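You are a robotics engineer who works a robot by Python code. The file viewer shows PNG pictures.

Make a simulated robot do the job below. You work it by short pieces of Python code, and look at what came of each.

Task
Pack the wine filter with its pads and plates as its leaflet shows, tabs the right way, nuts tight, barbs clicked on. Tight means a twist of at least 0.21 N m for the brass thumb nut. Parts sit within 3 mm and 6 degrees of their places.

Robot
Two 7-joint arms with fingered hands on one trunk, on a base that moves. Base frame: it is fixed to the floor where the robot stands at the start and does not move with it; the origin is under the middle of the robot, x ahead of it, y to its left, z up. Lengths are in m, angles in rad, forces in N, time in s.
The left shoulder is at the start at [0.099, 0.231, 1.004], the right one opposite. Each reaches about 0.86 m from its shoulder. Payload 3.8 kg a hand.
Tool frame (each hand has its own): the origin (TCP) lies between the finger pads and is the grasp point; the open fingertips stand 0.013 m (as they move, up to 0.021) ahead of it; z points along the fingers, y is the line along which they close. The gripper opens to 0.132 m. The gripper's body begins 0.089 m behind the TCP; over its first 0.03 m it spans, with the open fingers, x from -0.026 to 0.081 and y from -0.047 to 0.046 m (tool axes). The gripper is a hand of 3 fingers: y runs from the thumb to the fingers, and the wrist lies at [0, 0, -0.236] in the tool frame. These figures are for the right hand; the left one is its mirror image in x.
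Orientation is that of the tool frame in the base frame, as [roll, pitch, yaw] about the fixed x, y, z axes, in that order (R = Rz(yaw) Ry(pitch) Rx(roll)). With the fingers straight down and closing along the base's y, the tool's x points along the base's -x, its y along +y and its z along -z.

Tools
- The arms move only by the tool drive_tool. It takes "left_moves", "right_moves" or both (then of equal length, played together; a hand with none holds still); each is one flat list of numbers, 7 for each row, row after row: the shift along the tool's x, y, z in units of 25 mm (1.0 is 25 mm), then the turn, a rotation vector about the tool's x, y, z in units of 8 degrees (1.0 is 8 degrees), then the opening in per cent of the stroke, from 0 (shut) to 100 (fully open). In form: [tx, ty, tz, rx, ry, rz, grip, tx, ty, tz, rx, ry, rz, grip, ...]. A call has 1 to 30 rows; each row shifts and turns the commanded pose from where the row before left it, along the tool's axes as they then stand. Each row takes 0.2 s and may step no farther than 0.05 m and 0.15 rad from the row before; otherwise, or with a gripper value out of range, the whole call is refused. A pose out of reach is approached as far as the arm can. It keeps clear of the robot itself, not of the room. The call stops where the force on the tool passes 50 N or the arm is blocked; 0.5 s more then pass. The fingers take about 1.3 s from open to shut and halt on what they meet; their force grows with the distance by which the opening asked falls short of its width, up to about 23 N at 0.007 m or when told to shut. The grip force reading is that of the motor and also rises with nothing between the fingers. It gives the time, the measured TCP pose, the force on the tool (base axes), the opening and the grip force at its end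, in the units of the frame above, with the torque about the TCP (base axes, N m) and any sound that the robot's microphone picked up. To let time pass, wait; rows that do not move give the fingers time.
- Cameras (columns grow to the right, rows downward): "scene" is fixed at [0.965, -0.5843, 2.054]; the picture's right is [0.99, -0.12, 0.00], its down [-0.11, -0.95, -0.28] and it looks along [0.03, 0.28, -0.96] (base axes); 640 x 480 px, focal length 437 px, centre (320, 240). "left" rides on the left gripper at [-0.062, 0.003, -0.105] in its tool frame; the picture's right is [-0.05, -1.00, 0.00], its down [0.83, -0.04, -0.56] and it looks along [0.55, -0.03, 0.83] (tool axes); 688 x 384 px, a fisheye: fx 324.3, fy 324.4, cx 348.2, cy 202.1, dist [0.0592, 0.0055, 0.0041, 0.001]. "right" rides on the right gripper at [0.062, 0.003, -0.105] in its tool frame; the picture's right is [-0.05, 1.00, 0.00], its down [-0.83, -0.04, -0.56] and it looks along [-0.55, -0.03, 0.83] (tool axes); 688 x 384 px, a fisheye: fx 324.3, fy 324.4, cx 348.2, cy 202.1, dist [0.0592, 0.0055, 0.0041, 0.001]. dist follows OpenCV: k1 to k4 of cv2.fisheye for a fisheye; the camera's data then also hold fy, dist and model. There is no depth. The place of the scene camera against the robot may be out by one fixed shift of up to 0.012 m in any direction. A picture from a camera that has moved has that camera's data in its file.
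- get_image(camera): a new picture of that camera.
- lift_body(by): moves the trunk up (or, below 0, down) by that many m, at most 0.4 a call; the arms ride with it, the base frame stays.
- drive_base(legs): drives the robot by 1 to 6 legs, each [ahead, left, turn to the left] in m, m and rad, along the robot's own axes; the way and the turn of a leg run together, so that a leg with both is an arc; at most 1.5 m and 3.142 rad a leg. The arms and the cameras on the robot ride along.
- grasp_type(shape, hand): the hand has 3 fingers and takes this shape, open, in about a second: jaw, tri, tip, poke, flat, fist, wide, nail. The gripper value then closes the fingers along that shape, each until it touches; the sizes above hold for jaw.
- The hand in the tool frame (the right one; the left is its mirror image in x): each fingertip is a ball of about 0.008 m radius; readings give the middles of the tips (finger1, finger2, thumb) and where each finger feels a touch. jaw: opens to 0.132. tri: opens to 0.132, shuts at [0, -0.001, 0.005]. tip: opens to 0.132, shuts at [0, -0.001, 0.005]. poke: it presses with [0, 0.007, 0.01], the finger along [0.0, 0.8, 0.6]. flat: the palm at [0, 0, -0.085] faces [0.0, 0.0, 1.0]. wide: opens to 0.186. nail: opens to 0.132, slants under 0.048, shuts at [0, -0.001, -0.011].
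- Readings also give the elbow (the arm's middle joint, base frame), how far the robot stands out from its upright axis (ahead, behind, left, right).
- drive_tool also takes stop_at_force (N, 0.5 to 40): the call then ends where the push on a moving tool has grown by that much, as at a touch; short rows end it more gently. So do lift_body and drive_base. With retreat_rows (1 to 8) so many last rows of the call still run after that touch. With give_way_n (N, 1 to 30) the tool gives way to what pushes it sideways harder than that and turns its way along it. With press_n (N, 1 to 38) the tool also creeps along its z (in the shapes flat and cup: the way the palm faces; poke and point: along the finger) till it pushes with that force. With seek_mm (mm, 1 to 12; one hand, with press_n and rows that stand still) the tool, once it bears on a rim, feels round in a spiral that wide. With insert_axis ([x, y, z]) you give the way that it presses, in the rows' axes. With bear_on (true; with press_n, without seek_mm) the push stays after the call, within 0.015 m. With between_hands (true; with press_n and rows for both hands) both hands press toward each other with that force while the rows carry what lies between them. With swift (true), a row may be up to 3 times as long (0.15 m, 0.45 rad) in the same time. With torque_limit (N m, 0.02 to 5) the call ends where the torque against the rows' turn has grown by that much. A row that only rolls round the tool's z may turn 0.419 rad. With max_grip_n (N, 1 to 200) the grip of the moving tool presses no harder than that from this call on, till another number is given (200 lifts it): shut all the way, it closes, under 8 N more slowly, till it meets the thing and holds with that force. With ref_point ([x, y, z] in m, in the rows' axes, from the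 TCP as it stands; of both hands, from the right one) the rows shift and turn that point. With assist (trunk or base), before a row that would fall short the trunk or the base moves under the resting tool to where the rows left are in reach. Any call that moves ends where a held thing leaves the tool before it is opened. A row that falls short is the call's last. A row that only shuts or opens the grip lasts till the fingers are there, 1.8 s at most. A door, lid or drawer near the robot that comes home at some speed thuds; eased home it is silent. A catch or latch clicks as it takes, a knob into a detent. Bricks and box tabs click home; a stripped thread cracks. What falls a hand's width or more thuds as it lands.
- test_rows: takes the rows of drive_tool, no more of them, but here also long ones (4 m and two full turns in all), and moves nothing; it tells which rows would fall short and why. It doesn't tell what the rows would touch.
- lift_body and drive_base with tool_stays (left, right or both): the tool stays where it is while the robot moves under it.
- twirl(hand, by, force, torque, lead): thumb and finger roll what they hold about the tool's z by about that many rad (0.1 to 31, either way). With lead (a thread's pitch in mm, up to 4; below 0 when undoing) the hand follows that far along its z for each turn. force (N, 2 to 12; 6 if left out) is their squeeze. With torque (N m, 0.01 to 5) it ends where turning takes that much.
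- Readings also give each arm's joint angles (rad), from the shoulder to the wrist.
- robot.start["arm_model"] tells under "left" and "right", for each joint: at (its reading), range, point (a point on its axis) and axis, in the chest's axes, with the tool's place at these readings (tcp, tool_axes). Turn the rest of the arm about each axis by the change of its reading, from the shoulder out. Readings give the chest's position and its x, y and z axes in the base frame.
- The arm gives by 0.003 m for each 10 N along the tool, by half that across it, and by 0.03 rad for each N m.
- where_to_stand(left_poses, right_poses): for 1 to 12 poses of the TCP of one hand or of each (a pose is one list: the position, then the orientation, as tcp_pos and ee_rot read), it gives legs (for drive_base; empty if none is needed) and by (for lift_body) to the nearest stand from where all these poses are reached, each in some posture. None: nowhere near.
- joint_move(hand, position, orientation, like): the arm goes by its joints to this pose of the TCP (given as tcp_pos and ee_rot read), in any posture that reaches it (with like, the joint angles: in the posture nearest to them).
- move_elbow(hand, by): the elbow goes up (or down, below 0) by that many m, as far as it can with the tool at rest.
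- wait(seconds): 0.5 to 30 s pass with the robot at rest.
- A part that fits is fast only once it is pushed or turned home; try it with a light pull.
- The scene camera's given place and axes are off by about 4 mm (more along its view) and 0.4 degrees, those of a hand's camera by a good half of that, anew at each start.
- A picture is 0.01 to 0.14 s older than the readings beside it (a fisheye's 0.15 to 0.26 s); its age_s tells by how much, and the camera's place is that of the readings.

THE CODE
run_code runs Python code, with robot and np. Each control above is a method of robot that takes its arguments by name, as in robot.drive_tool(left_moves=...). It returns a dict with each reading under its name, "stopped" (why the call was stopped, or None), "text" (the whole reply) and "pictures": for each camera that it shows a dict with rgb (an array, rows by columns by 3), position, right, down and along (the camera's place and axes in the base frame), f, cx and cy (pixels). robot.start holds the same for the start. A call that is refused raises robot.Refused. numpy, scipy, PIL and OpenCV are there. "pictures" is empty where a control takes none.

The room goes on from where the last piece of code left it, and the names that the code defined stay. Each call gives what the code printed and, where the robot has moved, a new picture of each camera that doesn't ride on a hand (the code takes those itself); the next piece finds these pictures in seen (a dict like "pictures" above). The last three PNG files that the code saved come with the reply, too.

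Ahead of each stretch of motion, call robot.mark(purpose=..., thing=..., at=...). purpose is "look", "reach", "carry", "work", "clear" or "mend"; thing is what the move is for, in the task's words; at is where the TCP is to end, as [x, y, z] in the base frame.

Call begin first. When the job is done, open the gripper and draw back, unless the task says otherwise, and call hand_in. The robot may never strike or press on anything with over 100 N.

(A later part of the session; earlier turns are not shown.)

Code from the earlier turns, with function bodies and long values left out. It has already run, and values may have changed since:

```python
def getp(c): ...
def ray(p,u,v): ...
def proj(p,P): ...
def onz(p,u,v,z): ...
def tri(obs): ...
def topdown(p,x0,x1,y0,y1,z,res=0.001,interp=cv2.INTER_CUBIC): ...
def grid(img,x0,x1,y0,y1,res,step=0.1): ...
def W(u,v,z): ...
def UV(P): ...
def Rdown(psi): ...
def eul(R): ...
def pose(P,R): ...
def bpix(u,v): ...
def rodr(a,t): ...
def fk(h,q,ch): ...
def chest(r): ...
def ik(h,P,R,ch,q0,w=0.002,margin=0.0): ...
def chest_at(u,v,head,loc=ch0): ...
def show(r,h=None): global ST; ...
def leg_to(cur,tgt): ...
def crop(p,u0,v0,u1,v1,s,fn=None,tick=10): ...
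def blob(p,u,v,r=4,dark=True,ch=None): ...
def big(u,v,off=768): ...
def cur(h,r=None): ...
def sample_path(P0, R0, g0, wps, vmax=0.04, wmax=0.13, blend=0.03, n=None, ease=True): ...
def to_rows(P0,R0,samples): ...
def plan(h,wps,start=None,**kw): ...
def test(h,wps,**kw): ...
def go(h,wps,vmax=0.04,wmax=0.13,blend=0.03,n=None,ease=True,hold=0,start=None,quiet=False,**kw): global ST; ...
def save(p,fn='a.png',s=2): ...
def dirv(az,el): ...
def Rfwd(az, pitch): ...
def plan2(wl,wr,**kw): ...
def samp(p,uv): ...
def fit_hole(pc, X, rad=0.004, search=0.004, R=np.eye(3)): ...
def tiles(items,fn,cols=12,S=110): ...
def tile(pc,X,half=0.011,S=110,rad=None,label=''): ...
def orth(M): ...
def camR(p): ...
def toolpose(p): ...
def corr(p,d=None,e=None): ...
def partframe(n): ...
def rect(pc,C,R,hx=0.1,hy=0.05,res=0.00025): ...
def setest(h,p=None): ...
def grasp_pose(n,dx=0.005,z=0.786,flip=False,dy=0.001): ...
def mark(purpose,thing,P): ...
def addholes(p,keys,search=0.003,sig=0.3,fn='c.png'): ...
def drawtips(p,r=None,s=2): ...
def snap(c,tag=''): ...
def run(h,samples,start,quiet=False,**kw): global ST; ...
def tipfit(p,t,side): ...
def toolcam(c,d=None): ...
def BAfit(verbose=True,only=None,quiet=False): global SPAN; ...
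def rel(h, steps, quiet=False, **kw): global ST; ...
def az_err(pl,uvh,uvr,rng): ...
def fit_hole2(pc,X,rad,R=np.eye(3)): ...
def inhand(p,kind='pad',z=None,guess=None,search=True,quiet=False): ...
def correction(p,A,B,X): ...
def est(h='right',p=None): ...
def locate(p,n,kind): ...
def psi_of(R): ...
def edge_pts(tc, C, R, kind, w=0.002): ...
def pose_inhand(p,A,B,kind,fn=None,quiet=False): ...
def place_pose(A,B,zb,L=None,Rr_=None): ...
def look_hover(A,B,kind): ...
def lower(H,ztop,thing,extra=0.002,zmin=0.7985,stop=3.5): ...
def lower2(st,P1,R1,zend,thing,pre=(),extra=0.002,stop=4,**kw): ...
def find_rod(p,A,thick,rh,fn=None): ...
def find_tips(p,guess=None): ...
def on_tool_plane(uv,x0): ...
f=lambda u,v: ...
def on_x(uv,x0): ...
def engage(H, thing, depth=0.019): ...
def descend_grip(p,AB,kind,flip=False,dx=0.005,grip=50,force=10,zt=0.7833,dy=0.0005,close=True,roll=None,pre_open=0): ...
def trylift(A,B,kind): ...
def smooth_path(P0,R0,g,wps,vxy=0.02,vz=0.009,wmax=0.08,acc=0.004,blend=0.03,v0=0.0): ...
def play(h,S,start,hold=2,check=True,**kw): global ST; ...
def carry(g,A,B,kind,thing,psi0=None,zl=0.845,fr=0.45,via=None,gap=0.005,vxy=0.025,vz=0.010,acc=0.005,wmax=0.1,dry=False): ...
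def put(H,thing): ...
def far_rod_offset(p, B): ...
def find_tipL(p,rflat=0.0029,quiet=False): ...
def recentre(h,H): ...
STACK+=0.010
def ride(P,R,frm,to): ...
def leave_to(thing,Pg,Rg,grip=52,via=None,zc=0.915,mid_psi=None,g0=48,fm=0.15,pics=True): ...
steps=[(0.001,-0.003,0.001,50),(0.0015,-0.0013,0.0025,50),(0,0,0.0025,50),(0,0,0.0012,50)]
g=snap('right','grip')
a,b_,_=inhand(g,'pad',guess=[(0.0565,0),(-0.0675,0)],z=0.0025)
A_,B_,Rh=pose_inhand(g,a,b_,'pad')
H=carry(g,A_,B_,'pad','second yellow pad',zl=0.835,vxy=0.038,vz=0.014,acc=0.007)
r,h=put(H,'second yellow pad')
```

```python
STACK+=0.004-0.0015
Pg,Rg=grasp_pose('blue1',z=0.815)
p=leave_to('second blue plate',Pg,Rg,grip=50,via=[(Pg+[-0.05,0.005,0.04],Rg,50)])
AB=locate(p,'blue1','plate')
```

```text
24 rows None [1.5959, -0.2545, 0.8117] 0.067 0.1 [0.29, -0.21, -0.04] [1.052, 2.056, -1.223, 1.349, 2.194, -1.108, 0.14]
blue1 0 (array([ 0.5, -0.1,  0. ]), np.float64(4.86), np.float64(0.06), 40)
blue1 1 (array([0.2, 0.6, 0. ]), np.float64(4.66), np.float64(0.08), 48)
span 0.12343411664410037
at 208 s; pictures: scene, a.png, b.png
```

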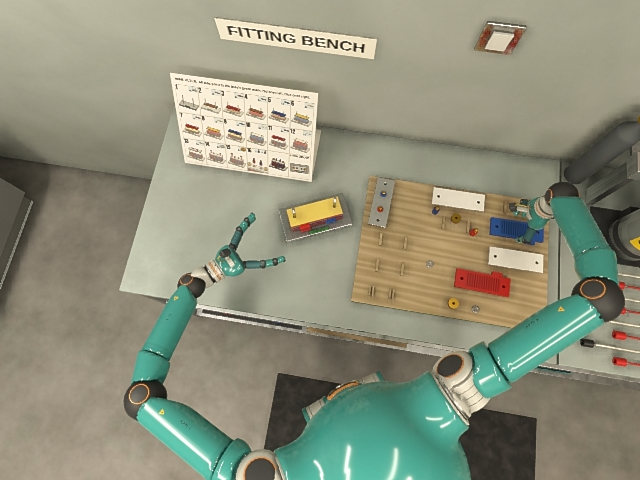

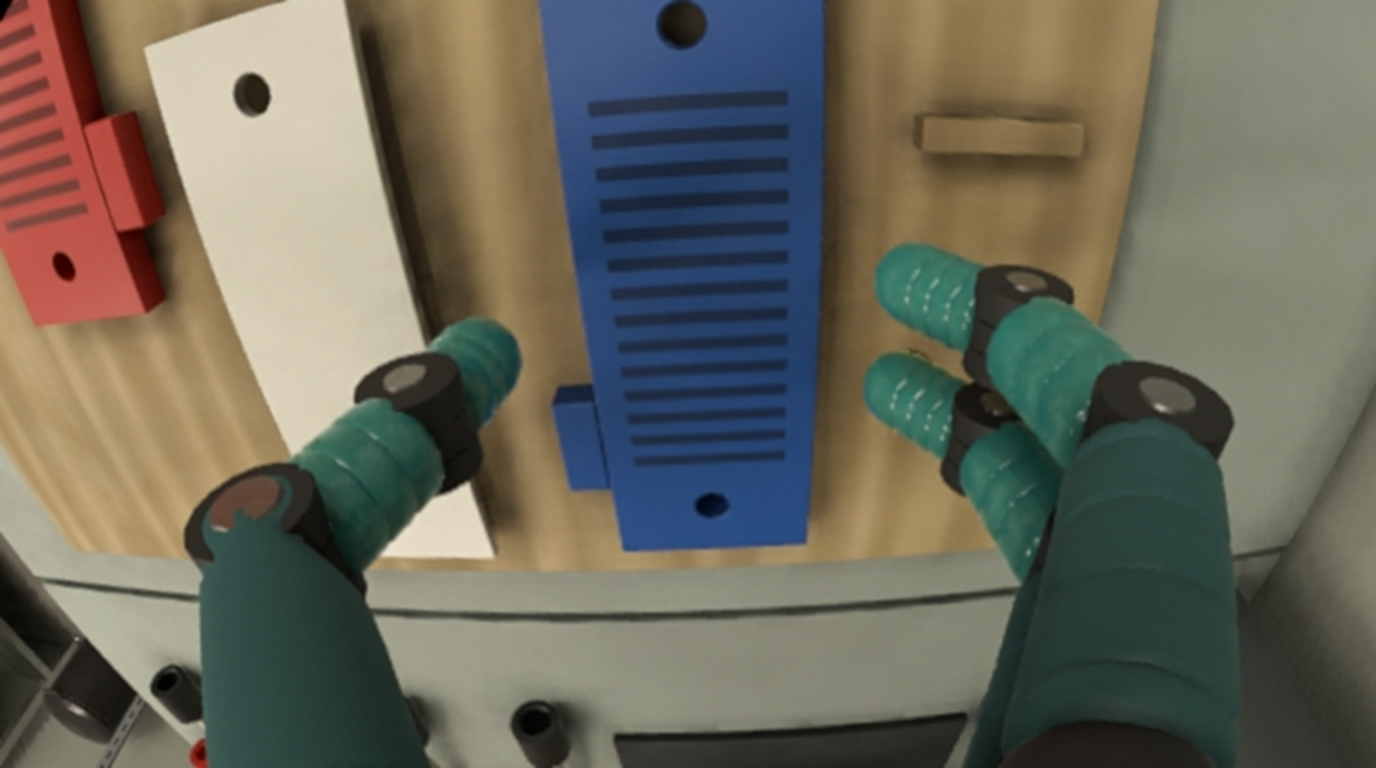

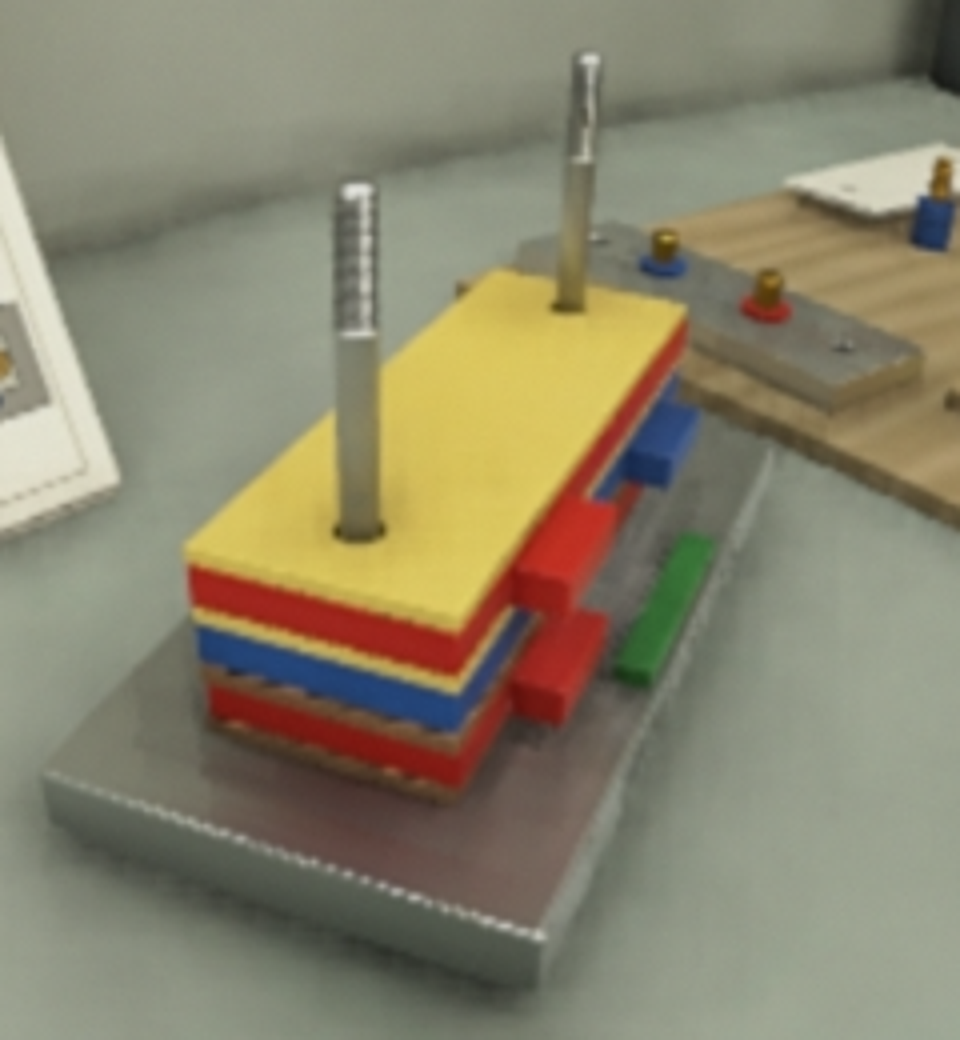

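```python
def slowlift(A,B,kind,n=5):
    r=rel('right',[(0,0,-d,0) for d in (0.002,0.005)+(0.008,)*n+(0.004,0)],quiet=True)
    print('lift:',r['right_tcp_pos'],r['right_finger_gap'],r['right_grasp_force'],r.get('right_touch'),r['stopped'])
    g=snap('right','lift'); save(g,'a.png'); A2,B2,Rh=pose_inhand(g,A,B,kind); return g,A2,B2
mark('reach','second blue plate',[*((AB[0]+AB[1])/2)[:2],0.784])
g,A_,B_=descend_grip(p,AB,'plate',grip=48,dx=0.005,force=5)
mark('carry','second blue plate',[0.983,-0.137,0.913])
if (A_[2]+B_[2])/2<0.0039: g,A_,B_=slowlift(A_,B_,'plate')
S=carry(g,A_,B_,'plate','second blue plate',zl=0,dry=True,vxy=0.03,acc=0.005,vz=0.009)
```

```text
shift [  0.1   1.3 -24.3]
touch: [1.5944, -0.2515, 0.7836] [-3.141, 0.004, 2.855] None [0.1, 0.3, 0.7] 0.0636 stopped in row 11 (r
grip: [1.5943, -0.2513, 0.7835] 0.0523 5.2 [[0.0123, 0.0284, 0.0061], [-0.0111, 0.0292, 0.0055], [-0.0001, -0.0281, 0.0035]] [1.0, -0.5, 0.5] [[0.0127, 0.0356, 0.0051], [-0.0124, 0.0338, 0.0052], [-0.0003, -0.0349, 0.0043]]
pose: A [56.11 -0.36  3.8 ] B [-67.89  -0.18   4.13] rotvec deg [-0.09  0.15 -0.08] z at grip 3.95 edge bias -0.1 n 40 res 0.36
29
at 212 s; pictures: scene, a.png
```

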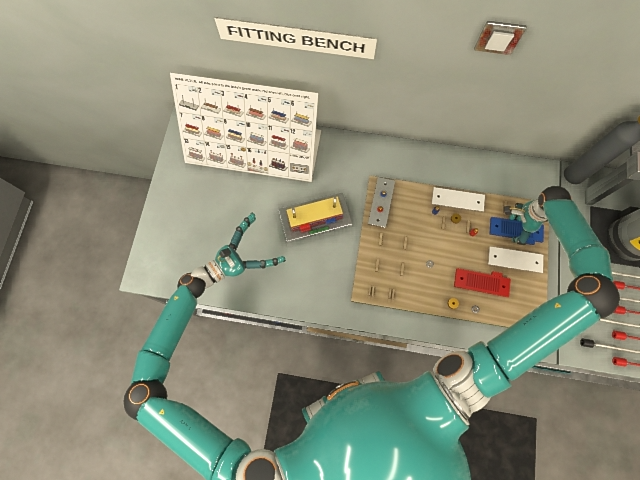

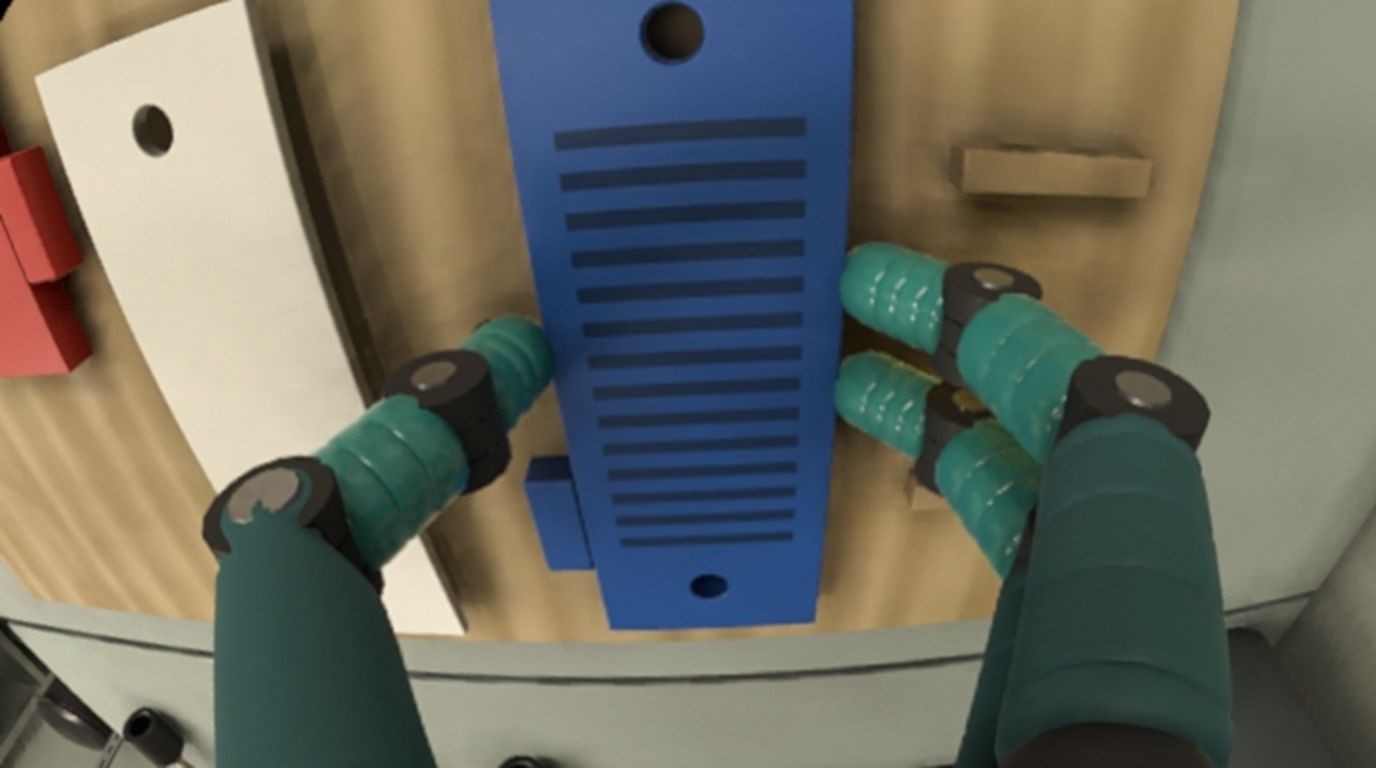

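```python
def seat(A,B,kind):
    r=rel('right',[(0,0,0.001,0),(0,0,0.0008,0),(0,0,0.0006,0),(0,0,0,0),(0,0,0,0)],quiet=True)
    print('seat:',r['right_tcp_pos'],r['right_finger_gap'],r['right_grasp_force'],r.get('right_touch'),r.get('right_mean force'),r['right_fingertips'])
    g=snap('right','seat'); A2,B2,Rh=pose_inhand(g,A,B,kind); return g,A2,B2
g,A_,B_=seat(A_,B_,'plate')
g,A_,B_=slowlift(A_,B_,'plate')
```

```text
seat: [1.5942, -0.2516, 0.7833] 0.0525 4.7 [[0.0123, 0.03, 0.0085], [-0.0108, 0.0305, 0.0082], [0.0005, -0.0283, 0.0046]] [0.12, 0.56, 4.0] [[0.0127, 0.0356, 0.0051], [-0.0121, 0.0353, 0.0051], [-0.0003, -0.0349, 0.0043]]
pose: A [56.11  0.27  3.45] B [-67.89   0.33   3.71] rotvec deg [ 0.12  0.12 -0.03] z at grip 3.56 edge bias -0.06 n 40 res 0.44
lift: [1.5933, -0.2521, 0.8327] 0.0525 4.5 [[0.0115, 0.028, 0.005], [-0.0121, 0.0282, 0.0054], [0.0002, -0.0281, 0.0051]] None
pose: A [56.01  0.3   2.81] B [-67.98   0.22   4.77] rotvec deg [-0.07  0.9   0.04] z at grip 3.69 edge bias -0.05 n 39 res 0.49
at 215 s; pictures: scene, a.png
```

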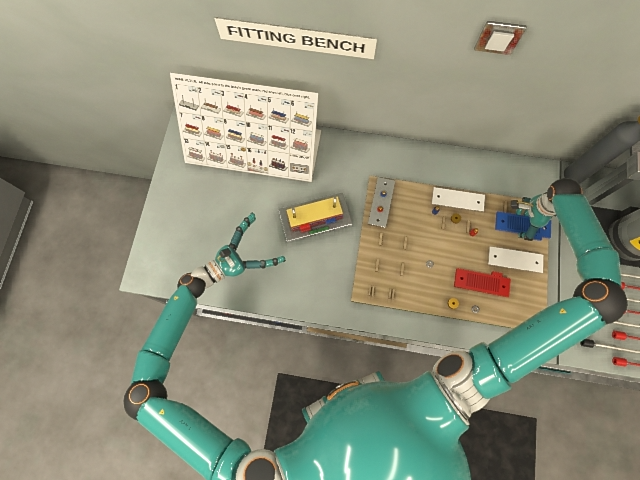

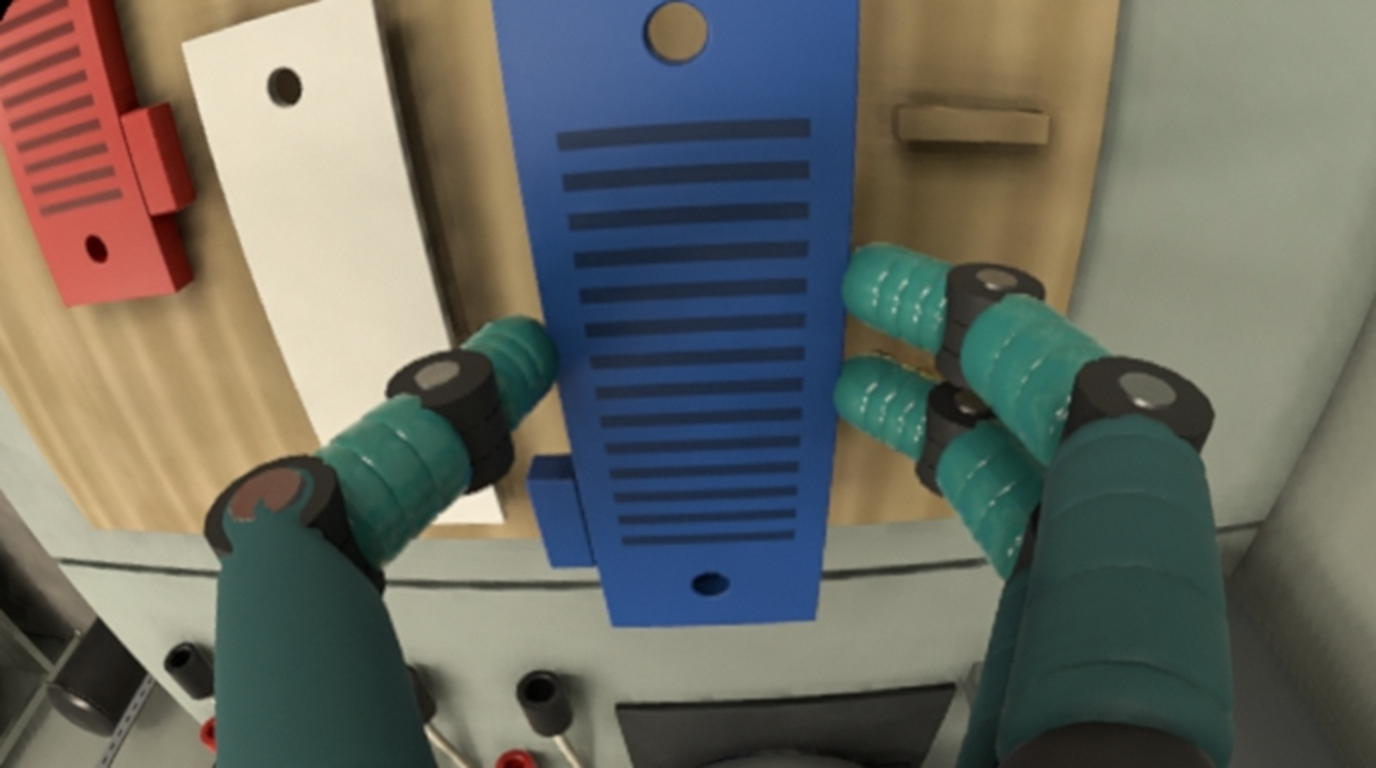

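```python
H=carry(g,A_,B_,'plate','second blue plate',zl=0,vxy=0.031,acc=0.005,vz=0.009,gap=0.006)
```

```text
30 rows None [0.9846, -0.1395, 0.9146] 0.0524 4.8 [-0.39, 0.3, -0.57] [2.005, 0.733, -1.073, 0.969, 1.468, -1.787, 0.845]
pose: A [56.22  0.38  2.56] B [-67.74   0.25   5.63] rotvec deg [-0.47  1.42  0.07] z at grip 3.95 edge bias -0.07 n 40 res 0.73
rod seen minus expected [0.  0.4 0. ] score 136.1 gap under part 7.9
correction mm [-0.27  2.16 -0.09] mrad [ -4.2 -15.8  -1.7]
at 221 s; pictures: scene, a.png
```

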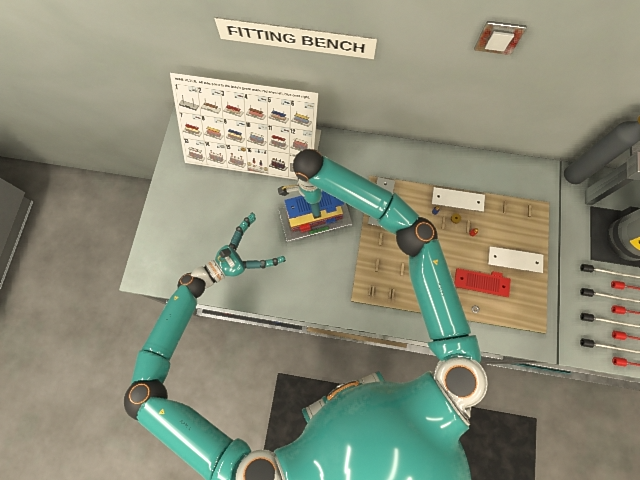

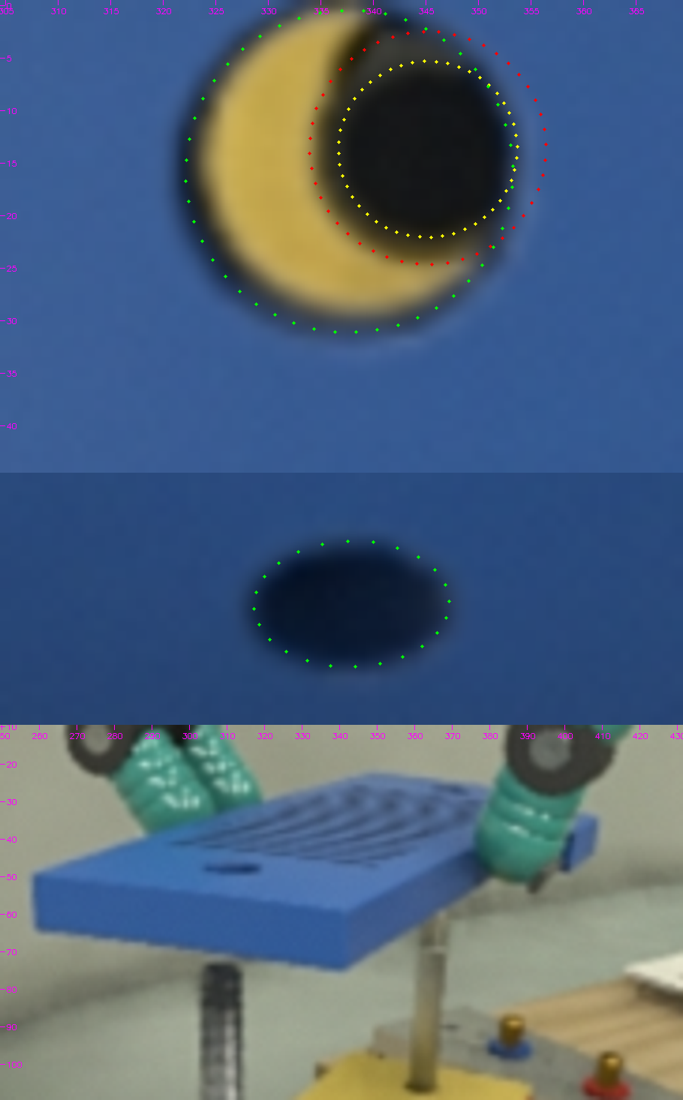

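```python
H['X']=H['X']+np.array([0.0002,-0.0004,0])
r,h=put(H,'second blue plate')
```

```text
engage [-0.1   1.67  0.  ]  [0.9849, -0.1378, 0.8898] aim 0.8884 [0.7, -0.4, -0.9]
pose: A [56.12  0.39  2.48] B [-67.84   0.37   5.62] rotvec deg [-0.44  1.45  0.01] z at grip 3.9 edge bias -0.14 n 39 res 0.76
tip minus expected [-0.1 -0.1  0. ] 4.0 [339.7  15.8]
rods minus holes: along -0.39 across 0.73 0.4 far seen [0.7  0.6  0.6  0.55]
rows 15 stopped in row 15 (rig [0.9835, -0.1374, 0.8397] expected z 0.8405 [0.9, 0.7, 1.4] [0.01, -0.03, -0.03] 0.0524 {}
at 228 s; pictures: scene, c.png, b.png, a.png
```

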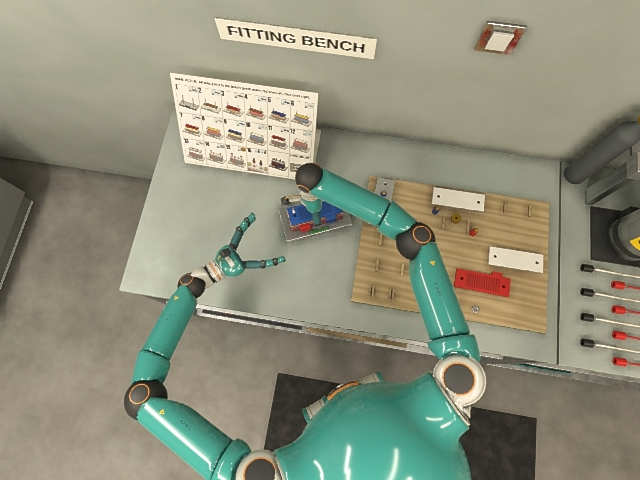

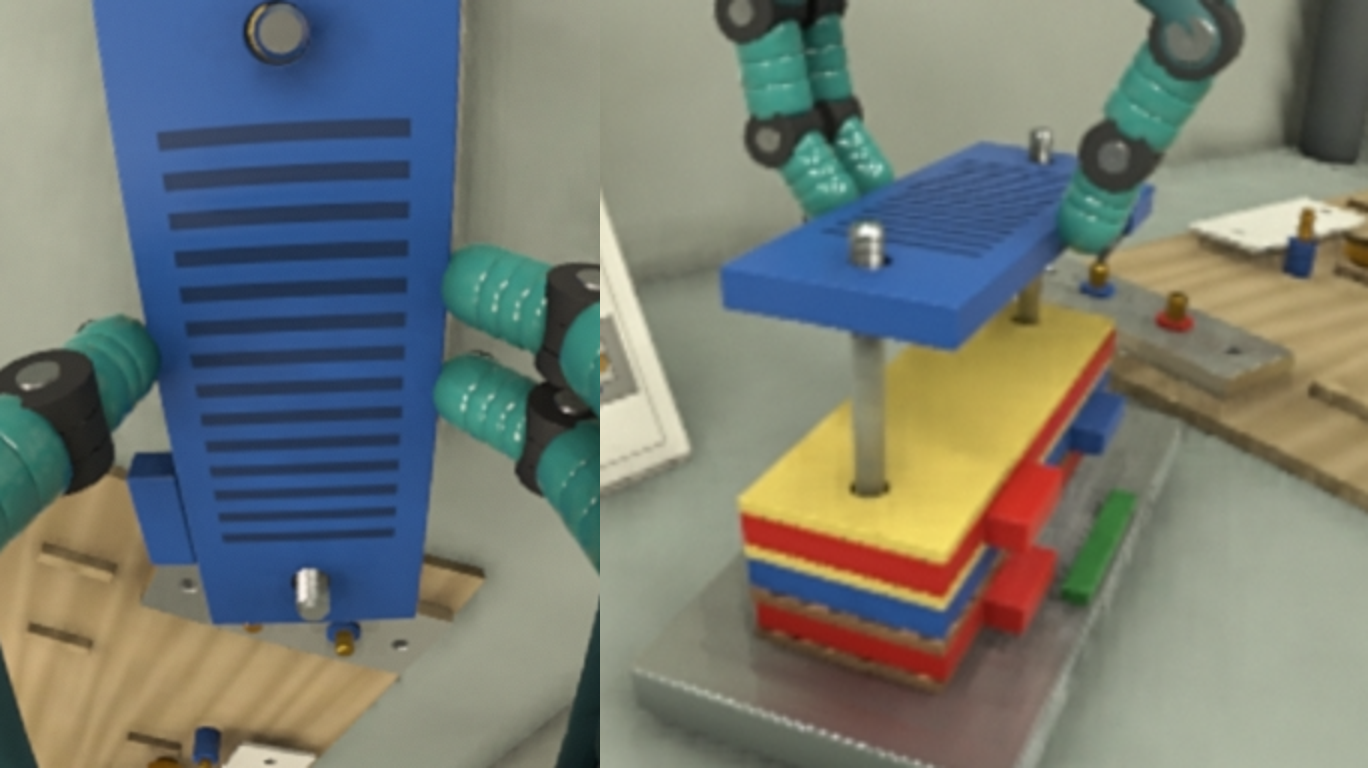

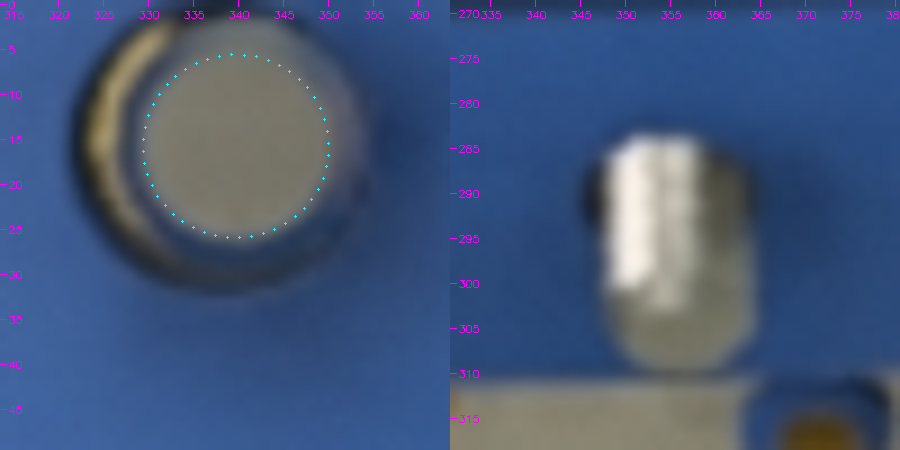

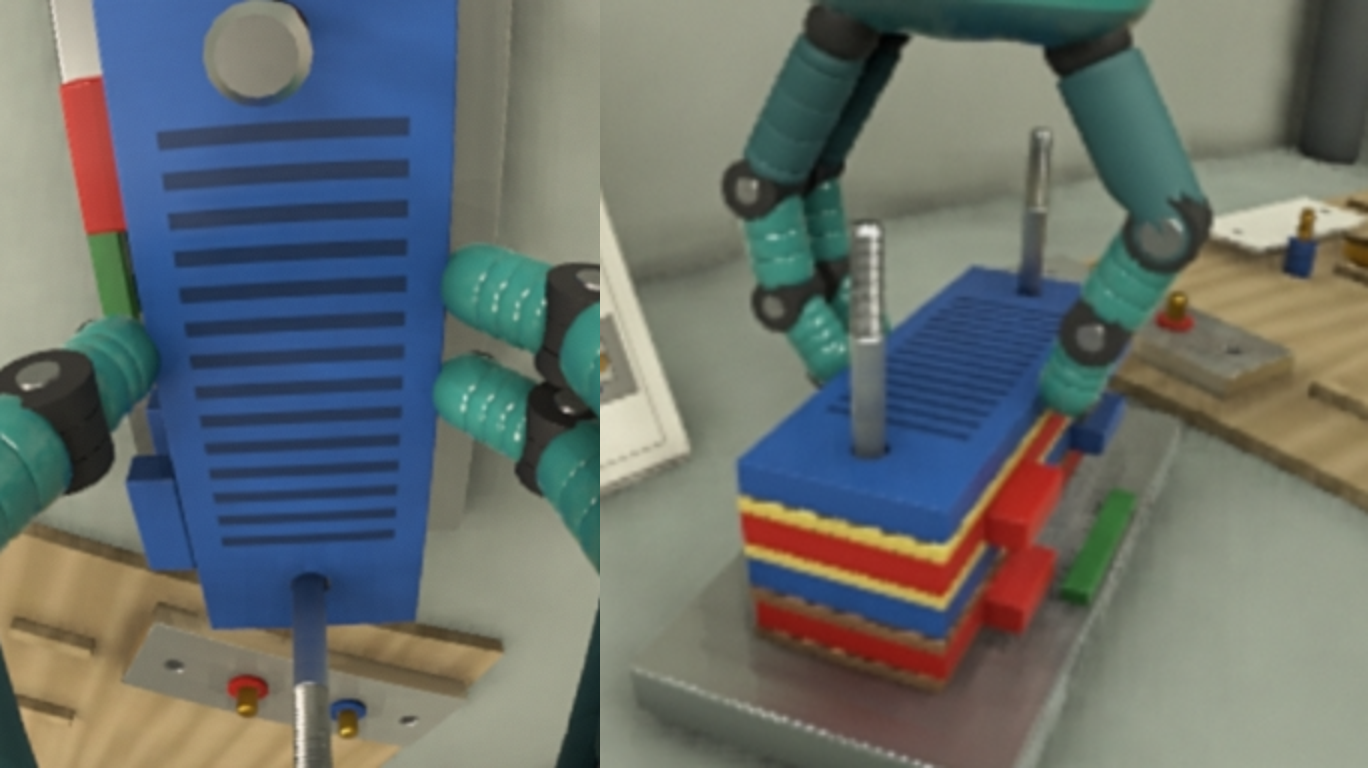

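```python
s=snap('scene','s')
save(s,'a.png')
```

```text
at 228 s; pictures: a.png
```

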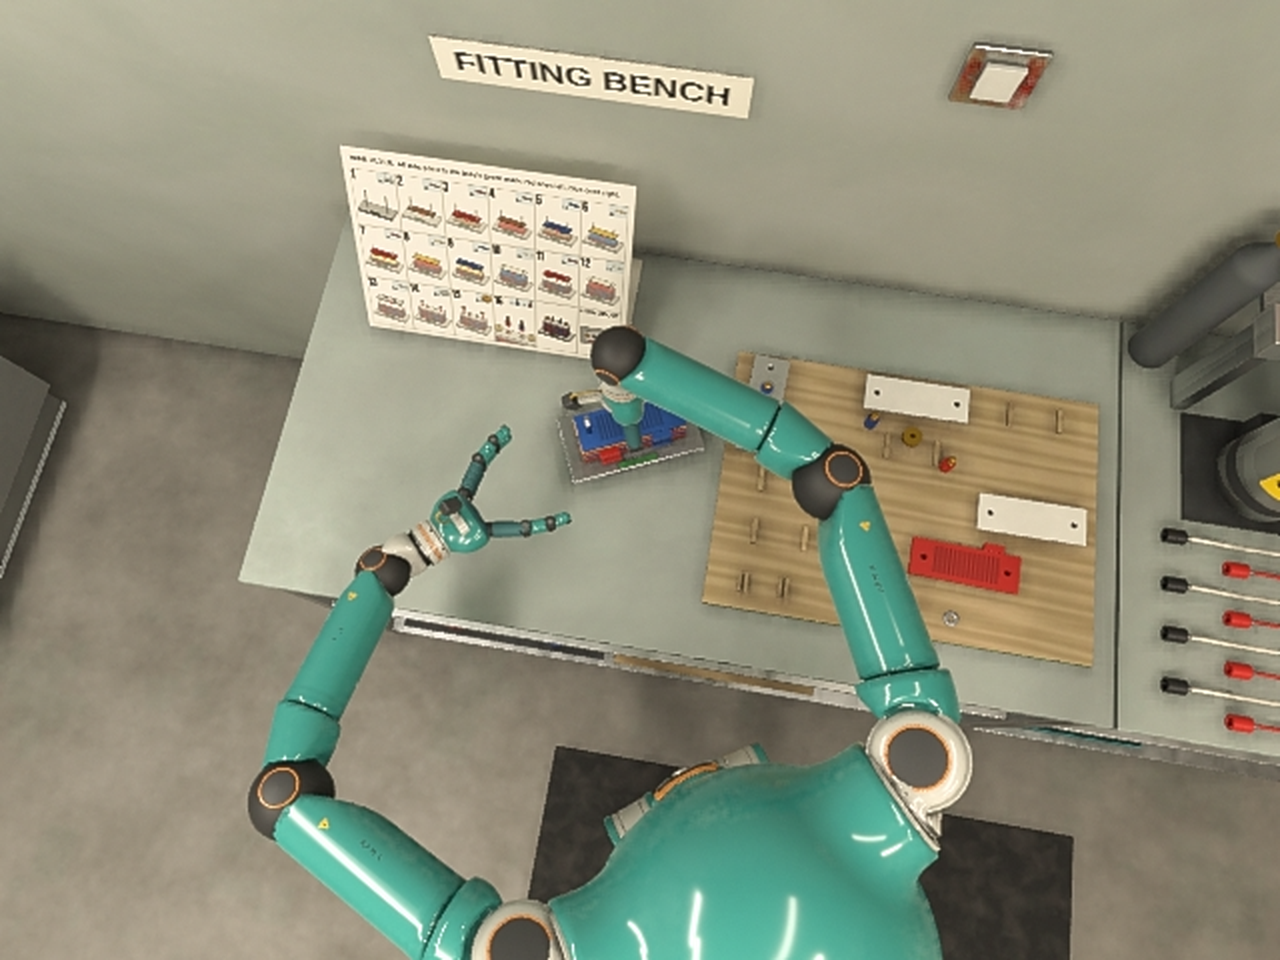

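```python
STACK+=0.010
Pg,Rg=grasp_pose('white2',z=0.815)
p=leave_to('white pad',Pg,Rg,grip=50,via=[(Pg+np.array([-0.075,0.025,0.04]),Rg,50)])
AB=locate(p,'white2','pad')
```

```text
23 rows None [1.5685, -0.3472, 0.8189] 0.0663 0.1 [0.33, -0.55, -0.27] [1.333, 2.32, -1.555, 1.787, 2.087, -0.976, 0.265]
white2 0 (array([ 1.3, -0.8,  0. ]), np.float64(4.93), np.float64(0.03), 36)
white2 1 (array([ 1.3, -0.9,  0. ]), np.float64(4.85), np.float64(0.1), 48)
span 0.12399041610354009
at 233 s; pictures: scene, a.png, b.png
```

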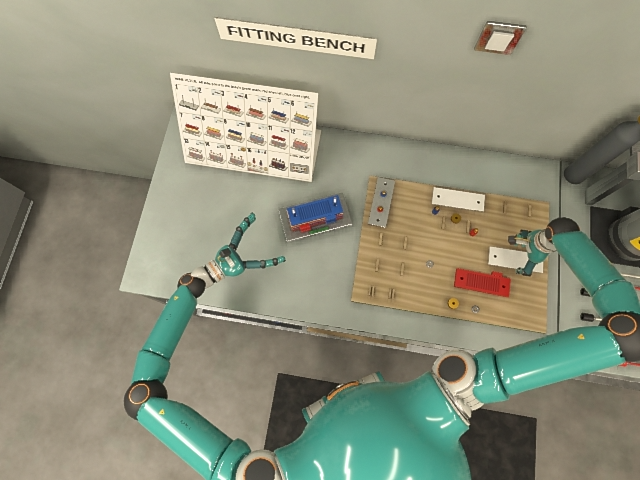

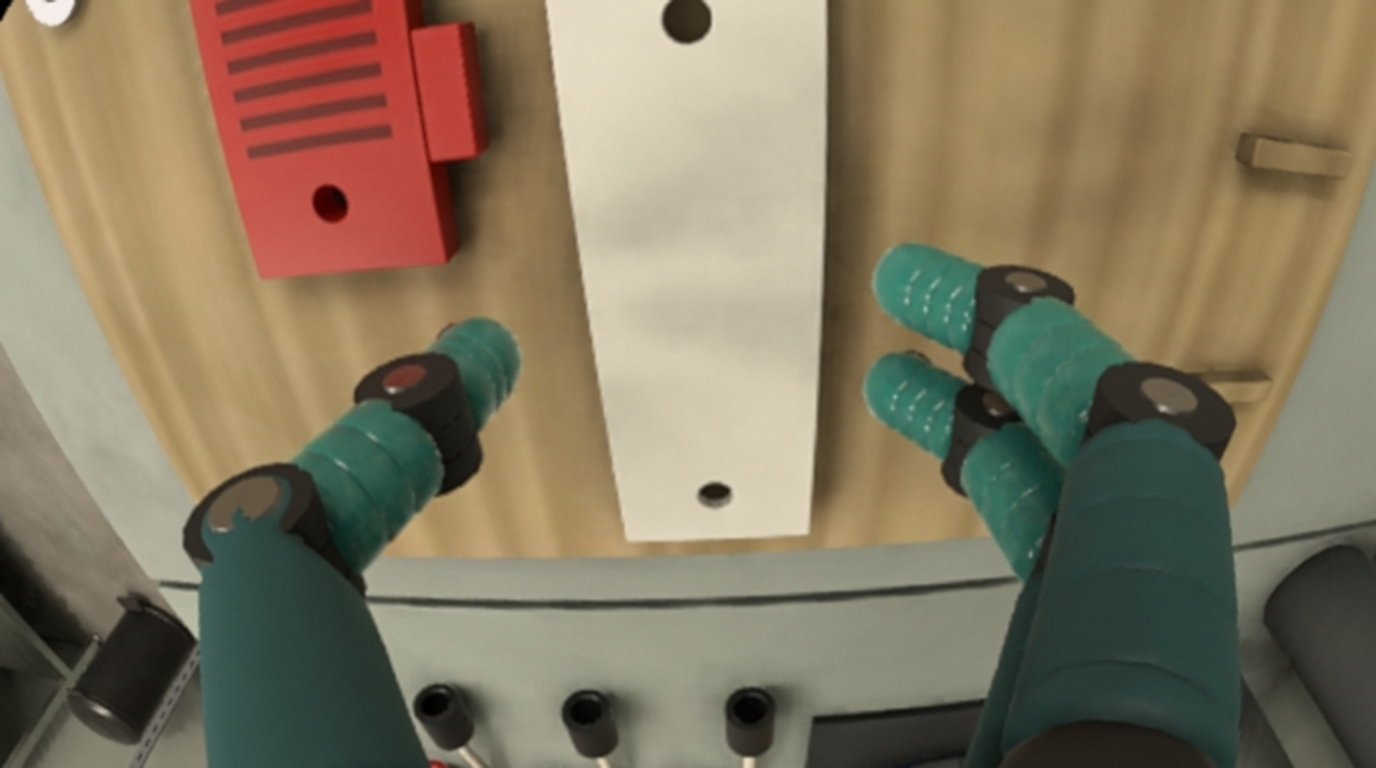

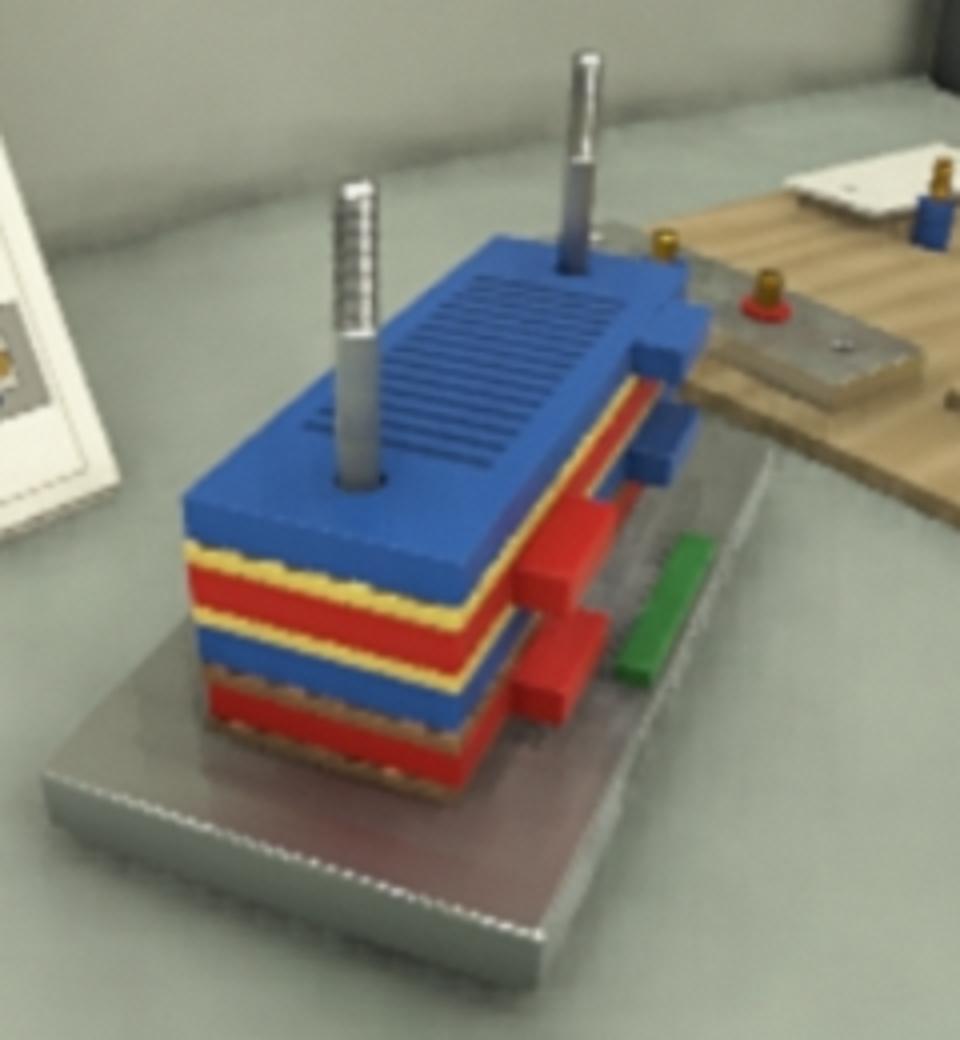

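```python
mark('reach','white pad',np.r_[((AB[0]+AB[1])/2)[:2],0.784])
g,A_,B_=descend_grip(p,AB,'pad',grip=50,dx=0.005,force=9)
```

```text
shift [ -0.2   2.2 -30.5]
touch: [1.5681, -0.3424, 0.7829] [3.135, 0.007, 2.851] [[0.0161, 0.0417, 0.0139], None, None] [-0.3, 0.3, 0.4] 0.0658 stopped in row 12 (r
grip: [1.5665, -0.3437, 0.7846] 0.0522 9.1 [[0.0119, 0.0287, 0.0052], [-0.011, 0.0278, 0.0054], [-0.0005, -0.0275, 0.0039]] [0.4, 0.7, -0.3] [[0.0122, 0.0342, 0.0053], [-0.0119, 0.034, 0.0046], [0.0001, -0.0346, 0.0032]]
pose: A [55.96 -0.31  2.06] B [-68.03  -0.96   2.54] rotvec deg [0.34 0.22 0.3 ] z at grip 2.28 edge bias -0.05 n 56 res 0.31
at 237 s; pictures: scene, a.png
```

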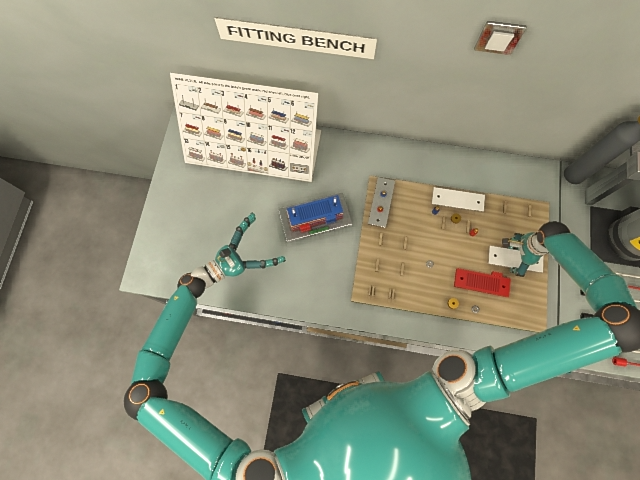

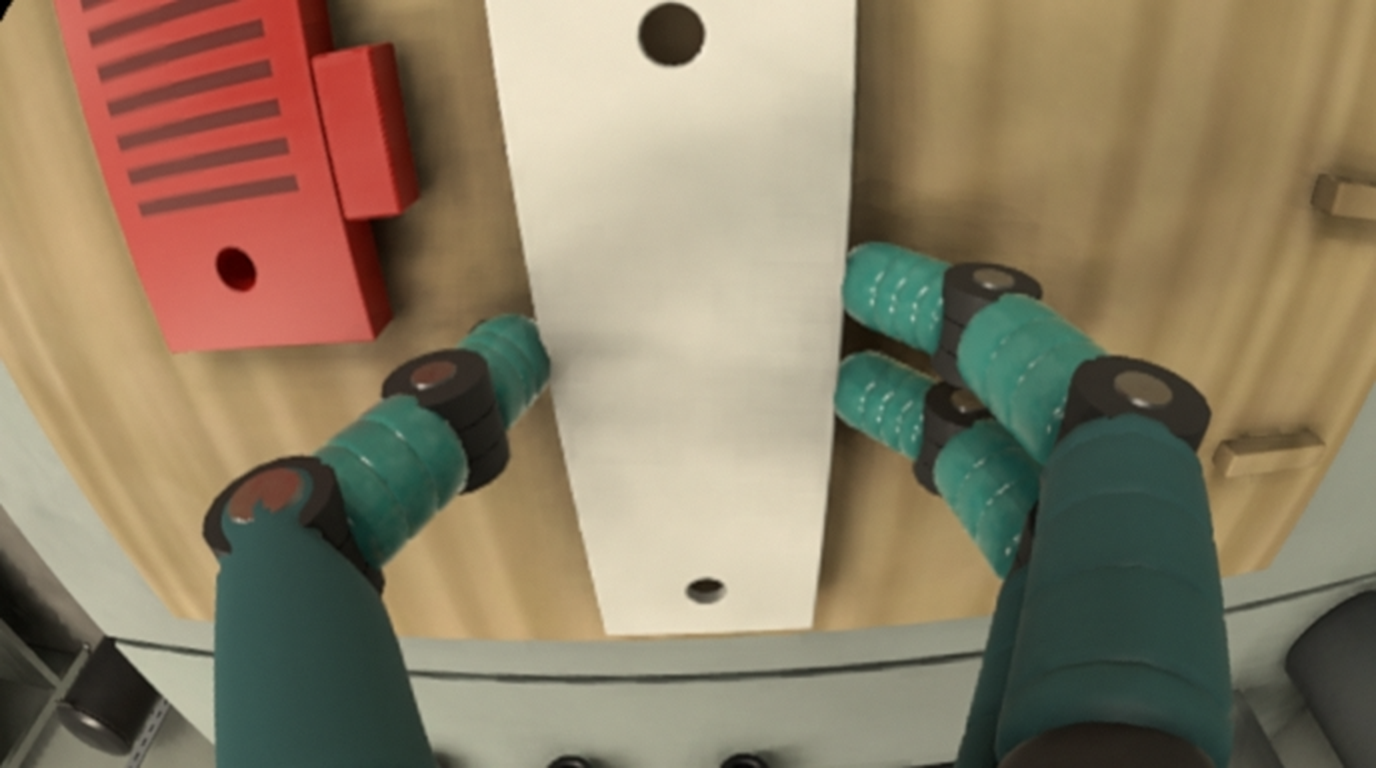

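```python
S=carry(g,A_,B_,'pad','white pad',zl=0.84,vxy=0.038,vz=0.014,acc=0.007,gap=0.006,dry=True)
H=carry(g,A_,B_,'pad','white pad',zl=0.84,vxy=0.038,vz=0.014,acc=0.007,gap=0.006)
```

```text
26
28 rows None [0.9839, -0.1383, 0.9063] 0.0508 9.8 [0.08, 0.39, -0.58] [1.983, 0.728, -1.047, 0.967, 1.449, -1.785, 0.833]
pose: A [56.05  0.23  2.09] B [-67.95  -0.35   2.91] rotvec deg [1.1  0.38 0.26] z at grip 2.46 edge bias -0.05 n 56 res 0.49
rod seen minus expected [0.3 0.9 0. ] score 62.0 gap under part 6.8
correction mm [-0.26  1.42 -0.02] mrad [-1.5 -3.6 -3.2]
at 243 s; pictures: scene, a.png
```

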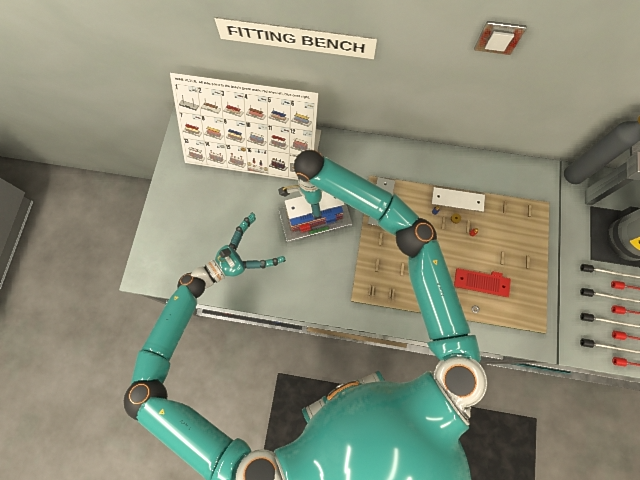

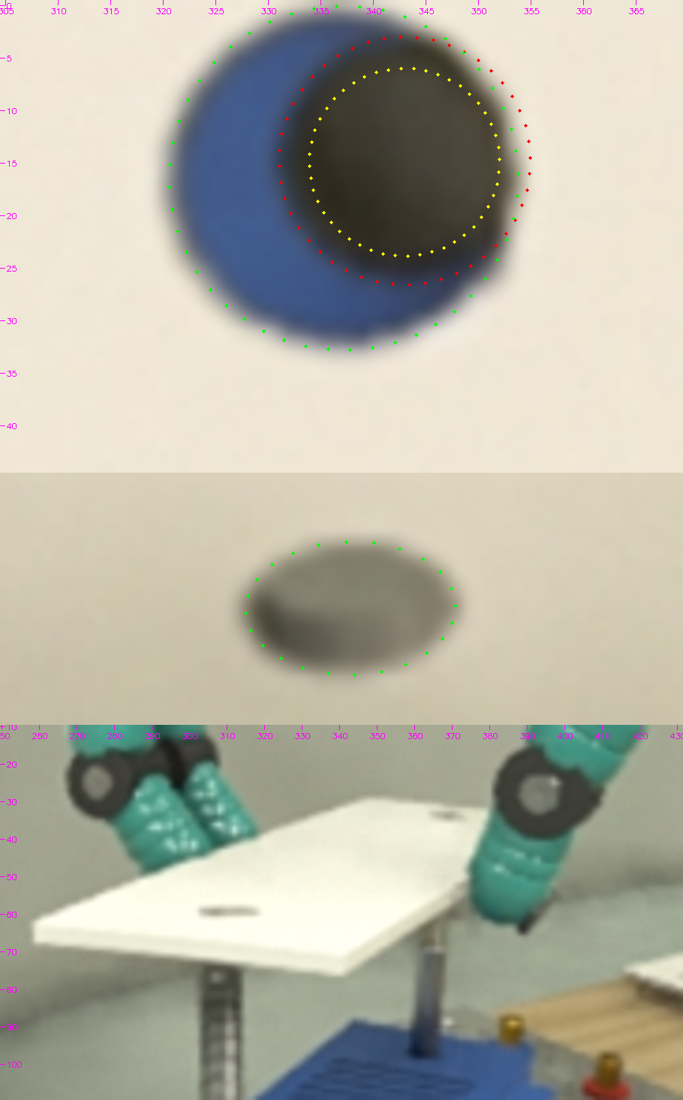

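```python
H['X']=H['X']+np.array([0.0001,-0.0002,0])
r,h=put(H,'white pad')
```

```text
engage [-0.16  1.21  0.  ]  [0.9846, -0.1363, 0.8807] aim 0.8809 [-1.0, -0.8, -0.3]
pose: A [55.83  0.17  2.1 ] B [-68.16  -0.43   2.99] rotvec deg [0.69 0.41 0.27] z at grip 2.5 edge bias -0.03 n 54 res 0.42
tip minus expected [0.3 0.4 0. ] 4.5 [335.4  17.9]
rods minus holes: along -0.43 across 0.04 -0.26 far seen [-0.4 -0.4 -0.3 -0.3 -0.2]
rows 13 stopped in row 13 (rig [0.9839, -0.1371, 0.8425] expected z 0.843 [-0.5, 0.1, 1.7] [0.04, 0.03, -0.01] 0.0507 {}
at 249 s; pictures: scene, c.png, b.png, a.png
```

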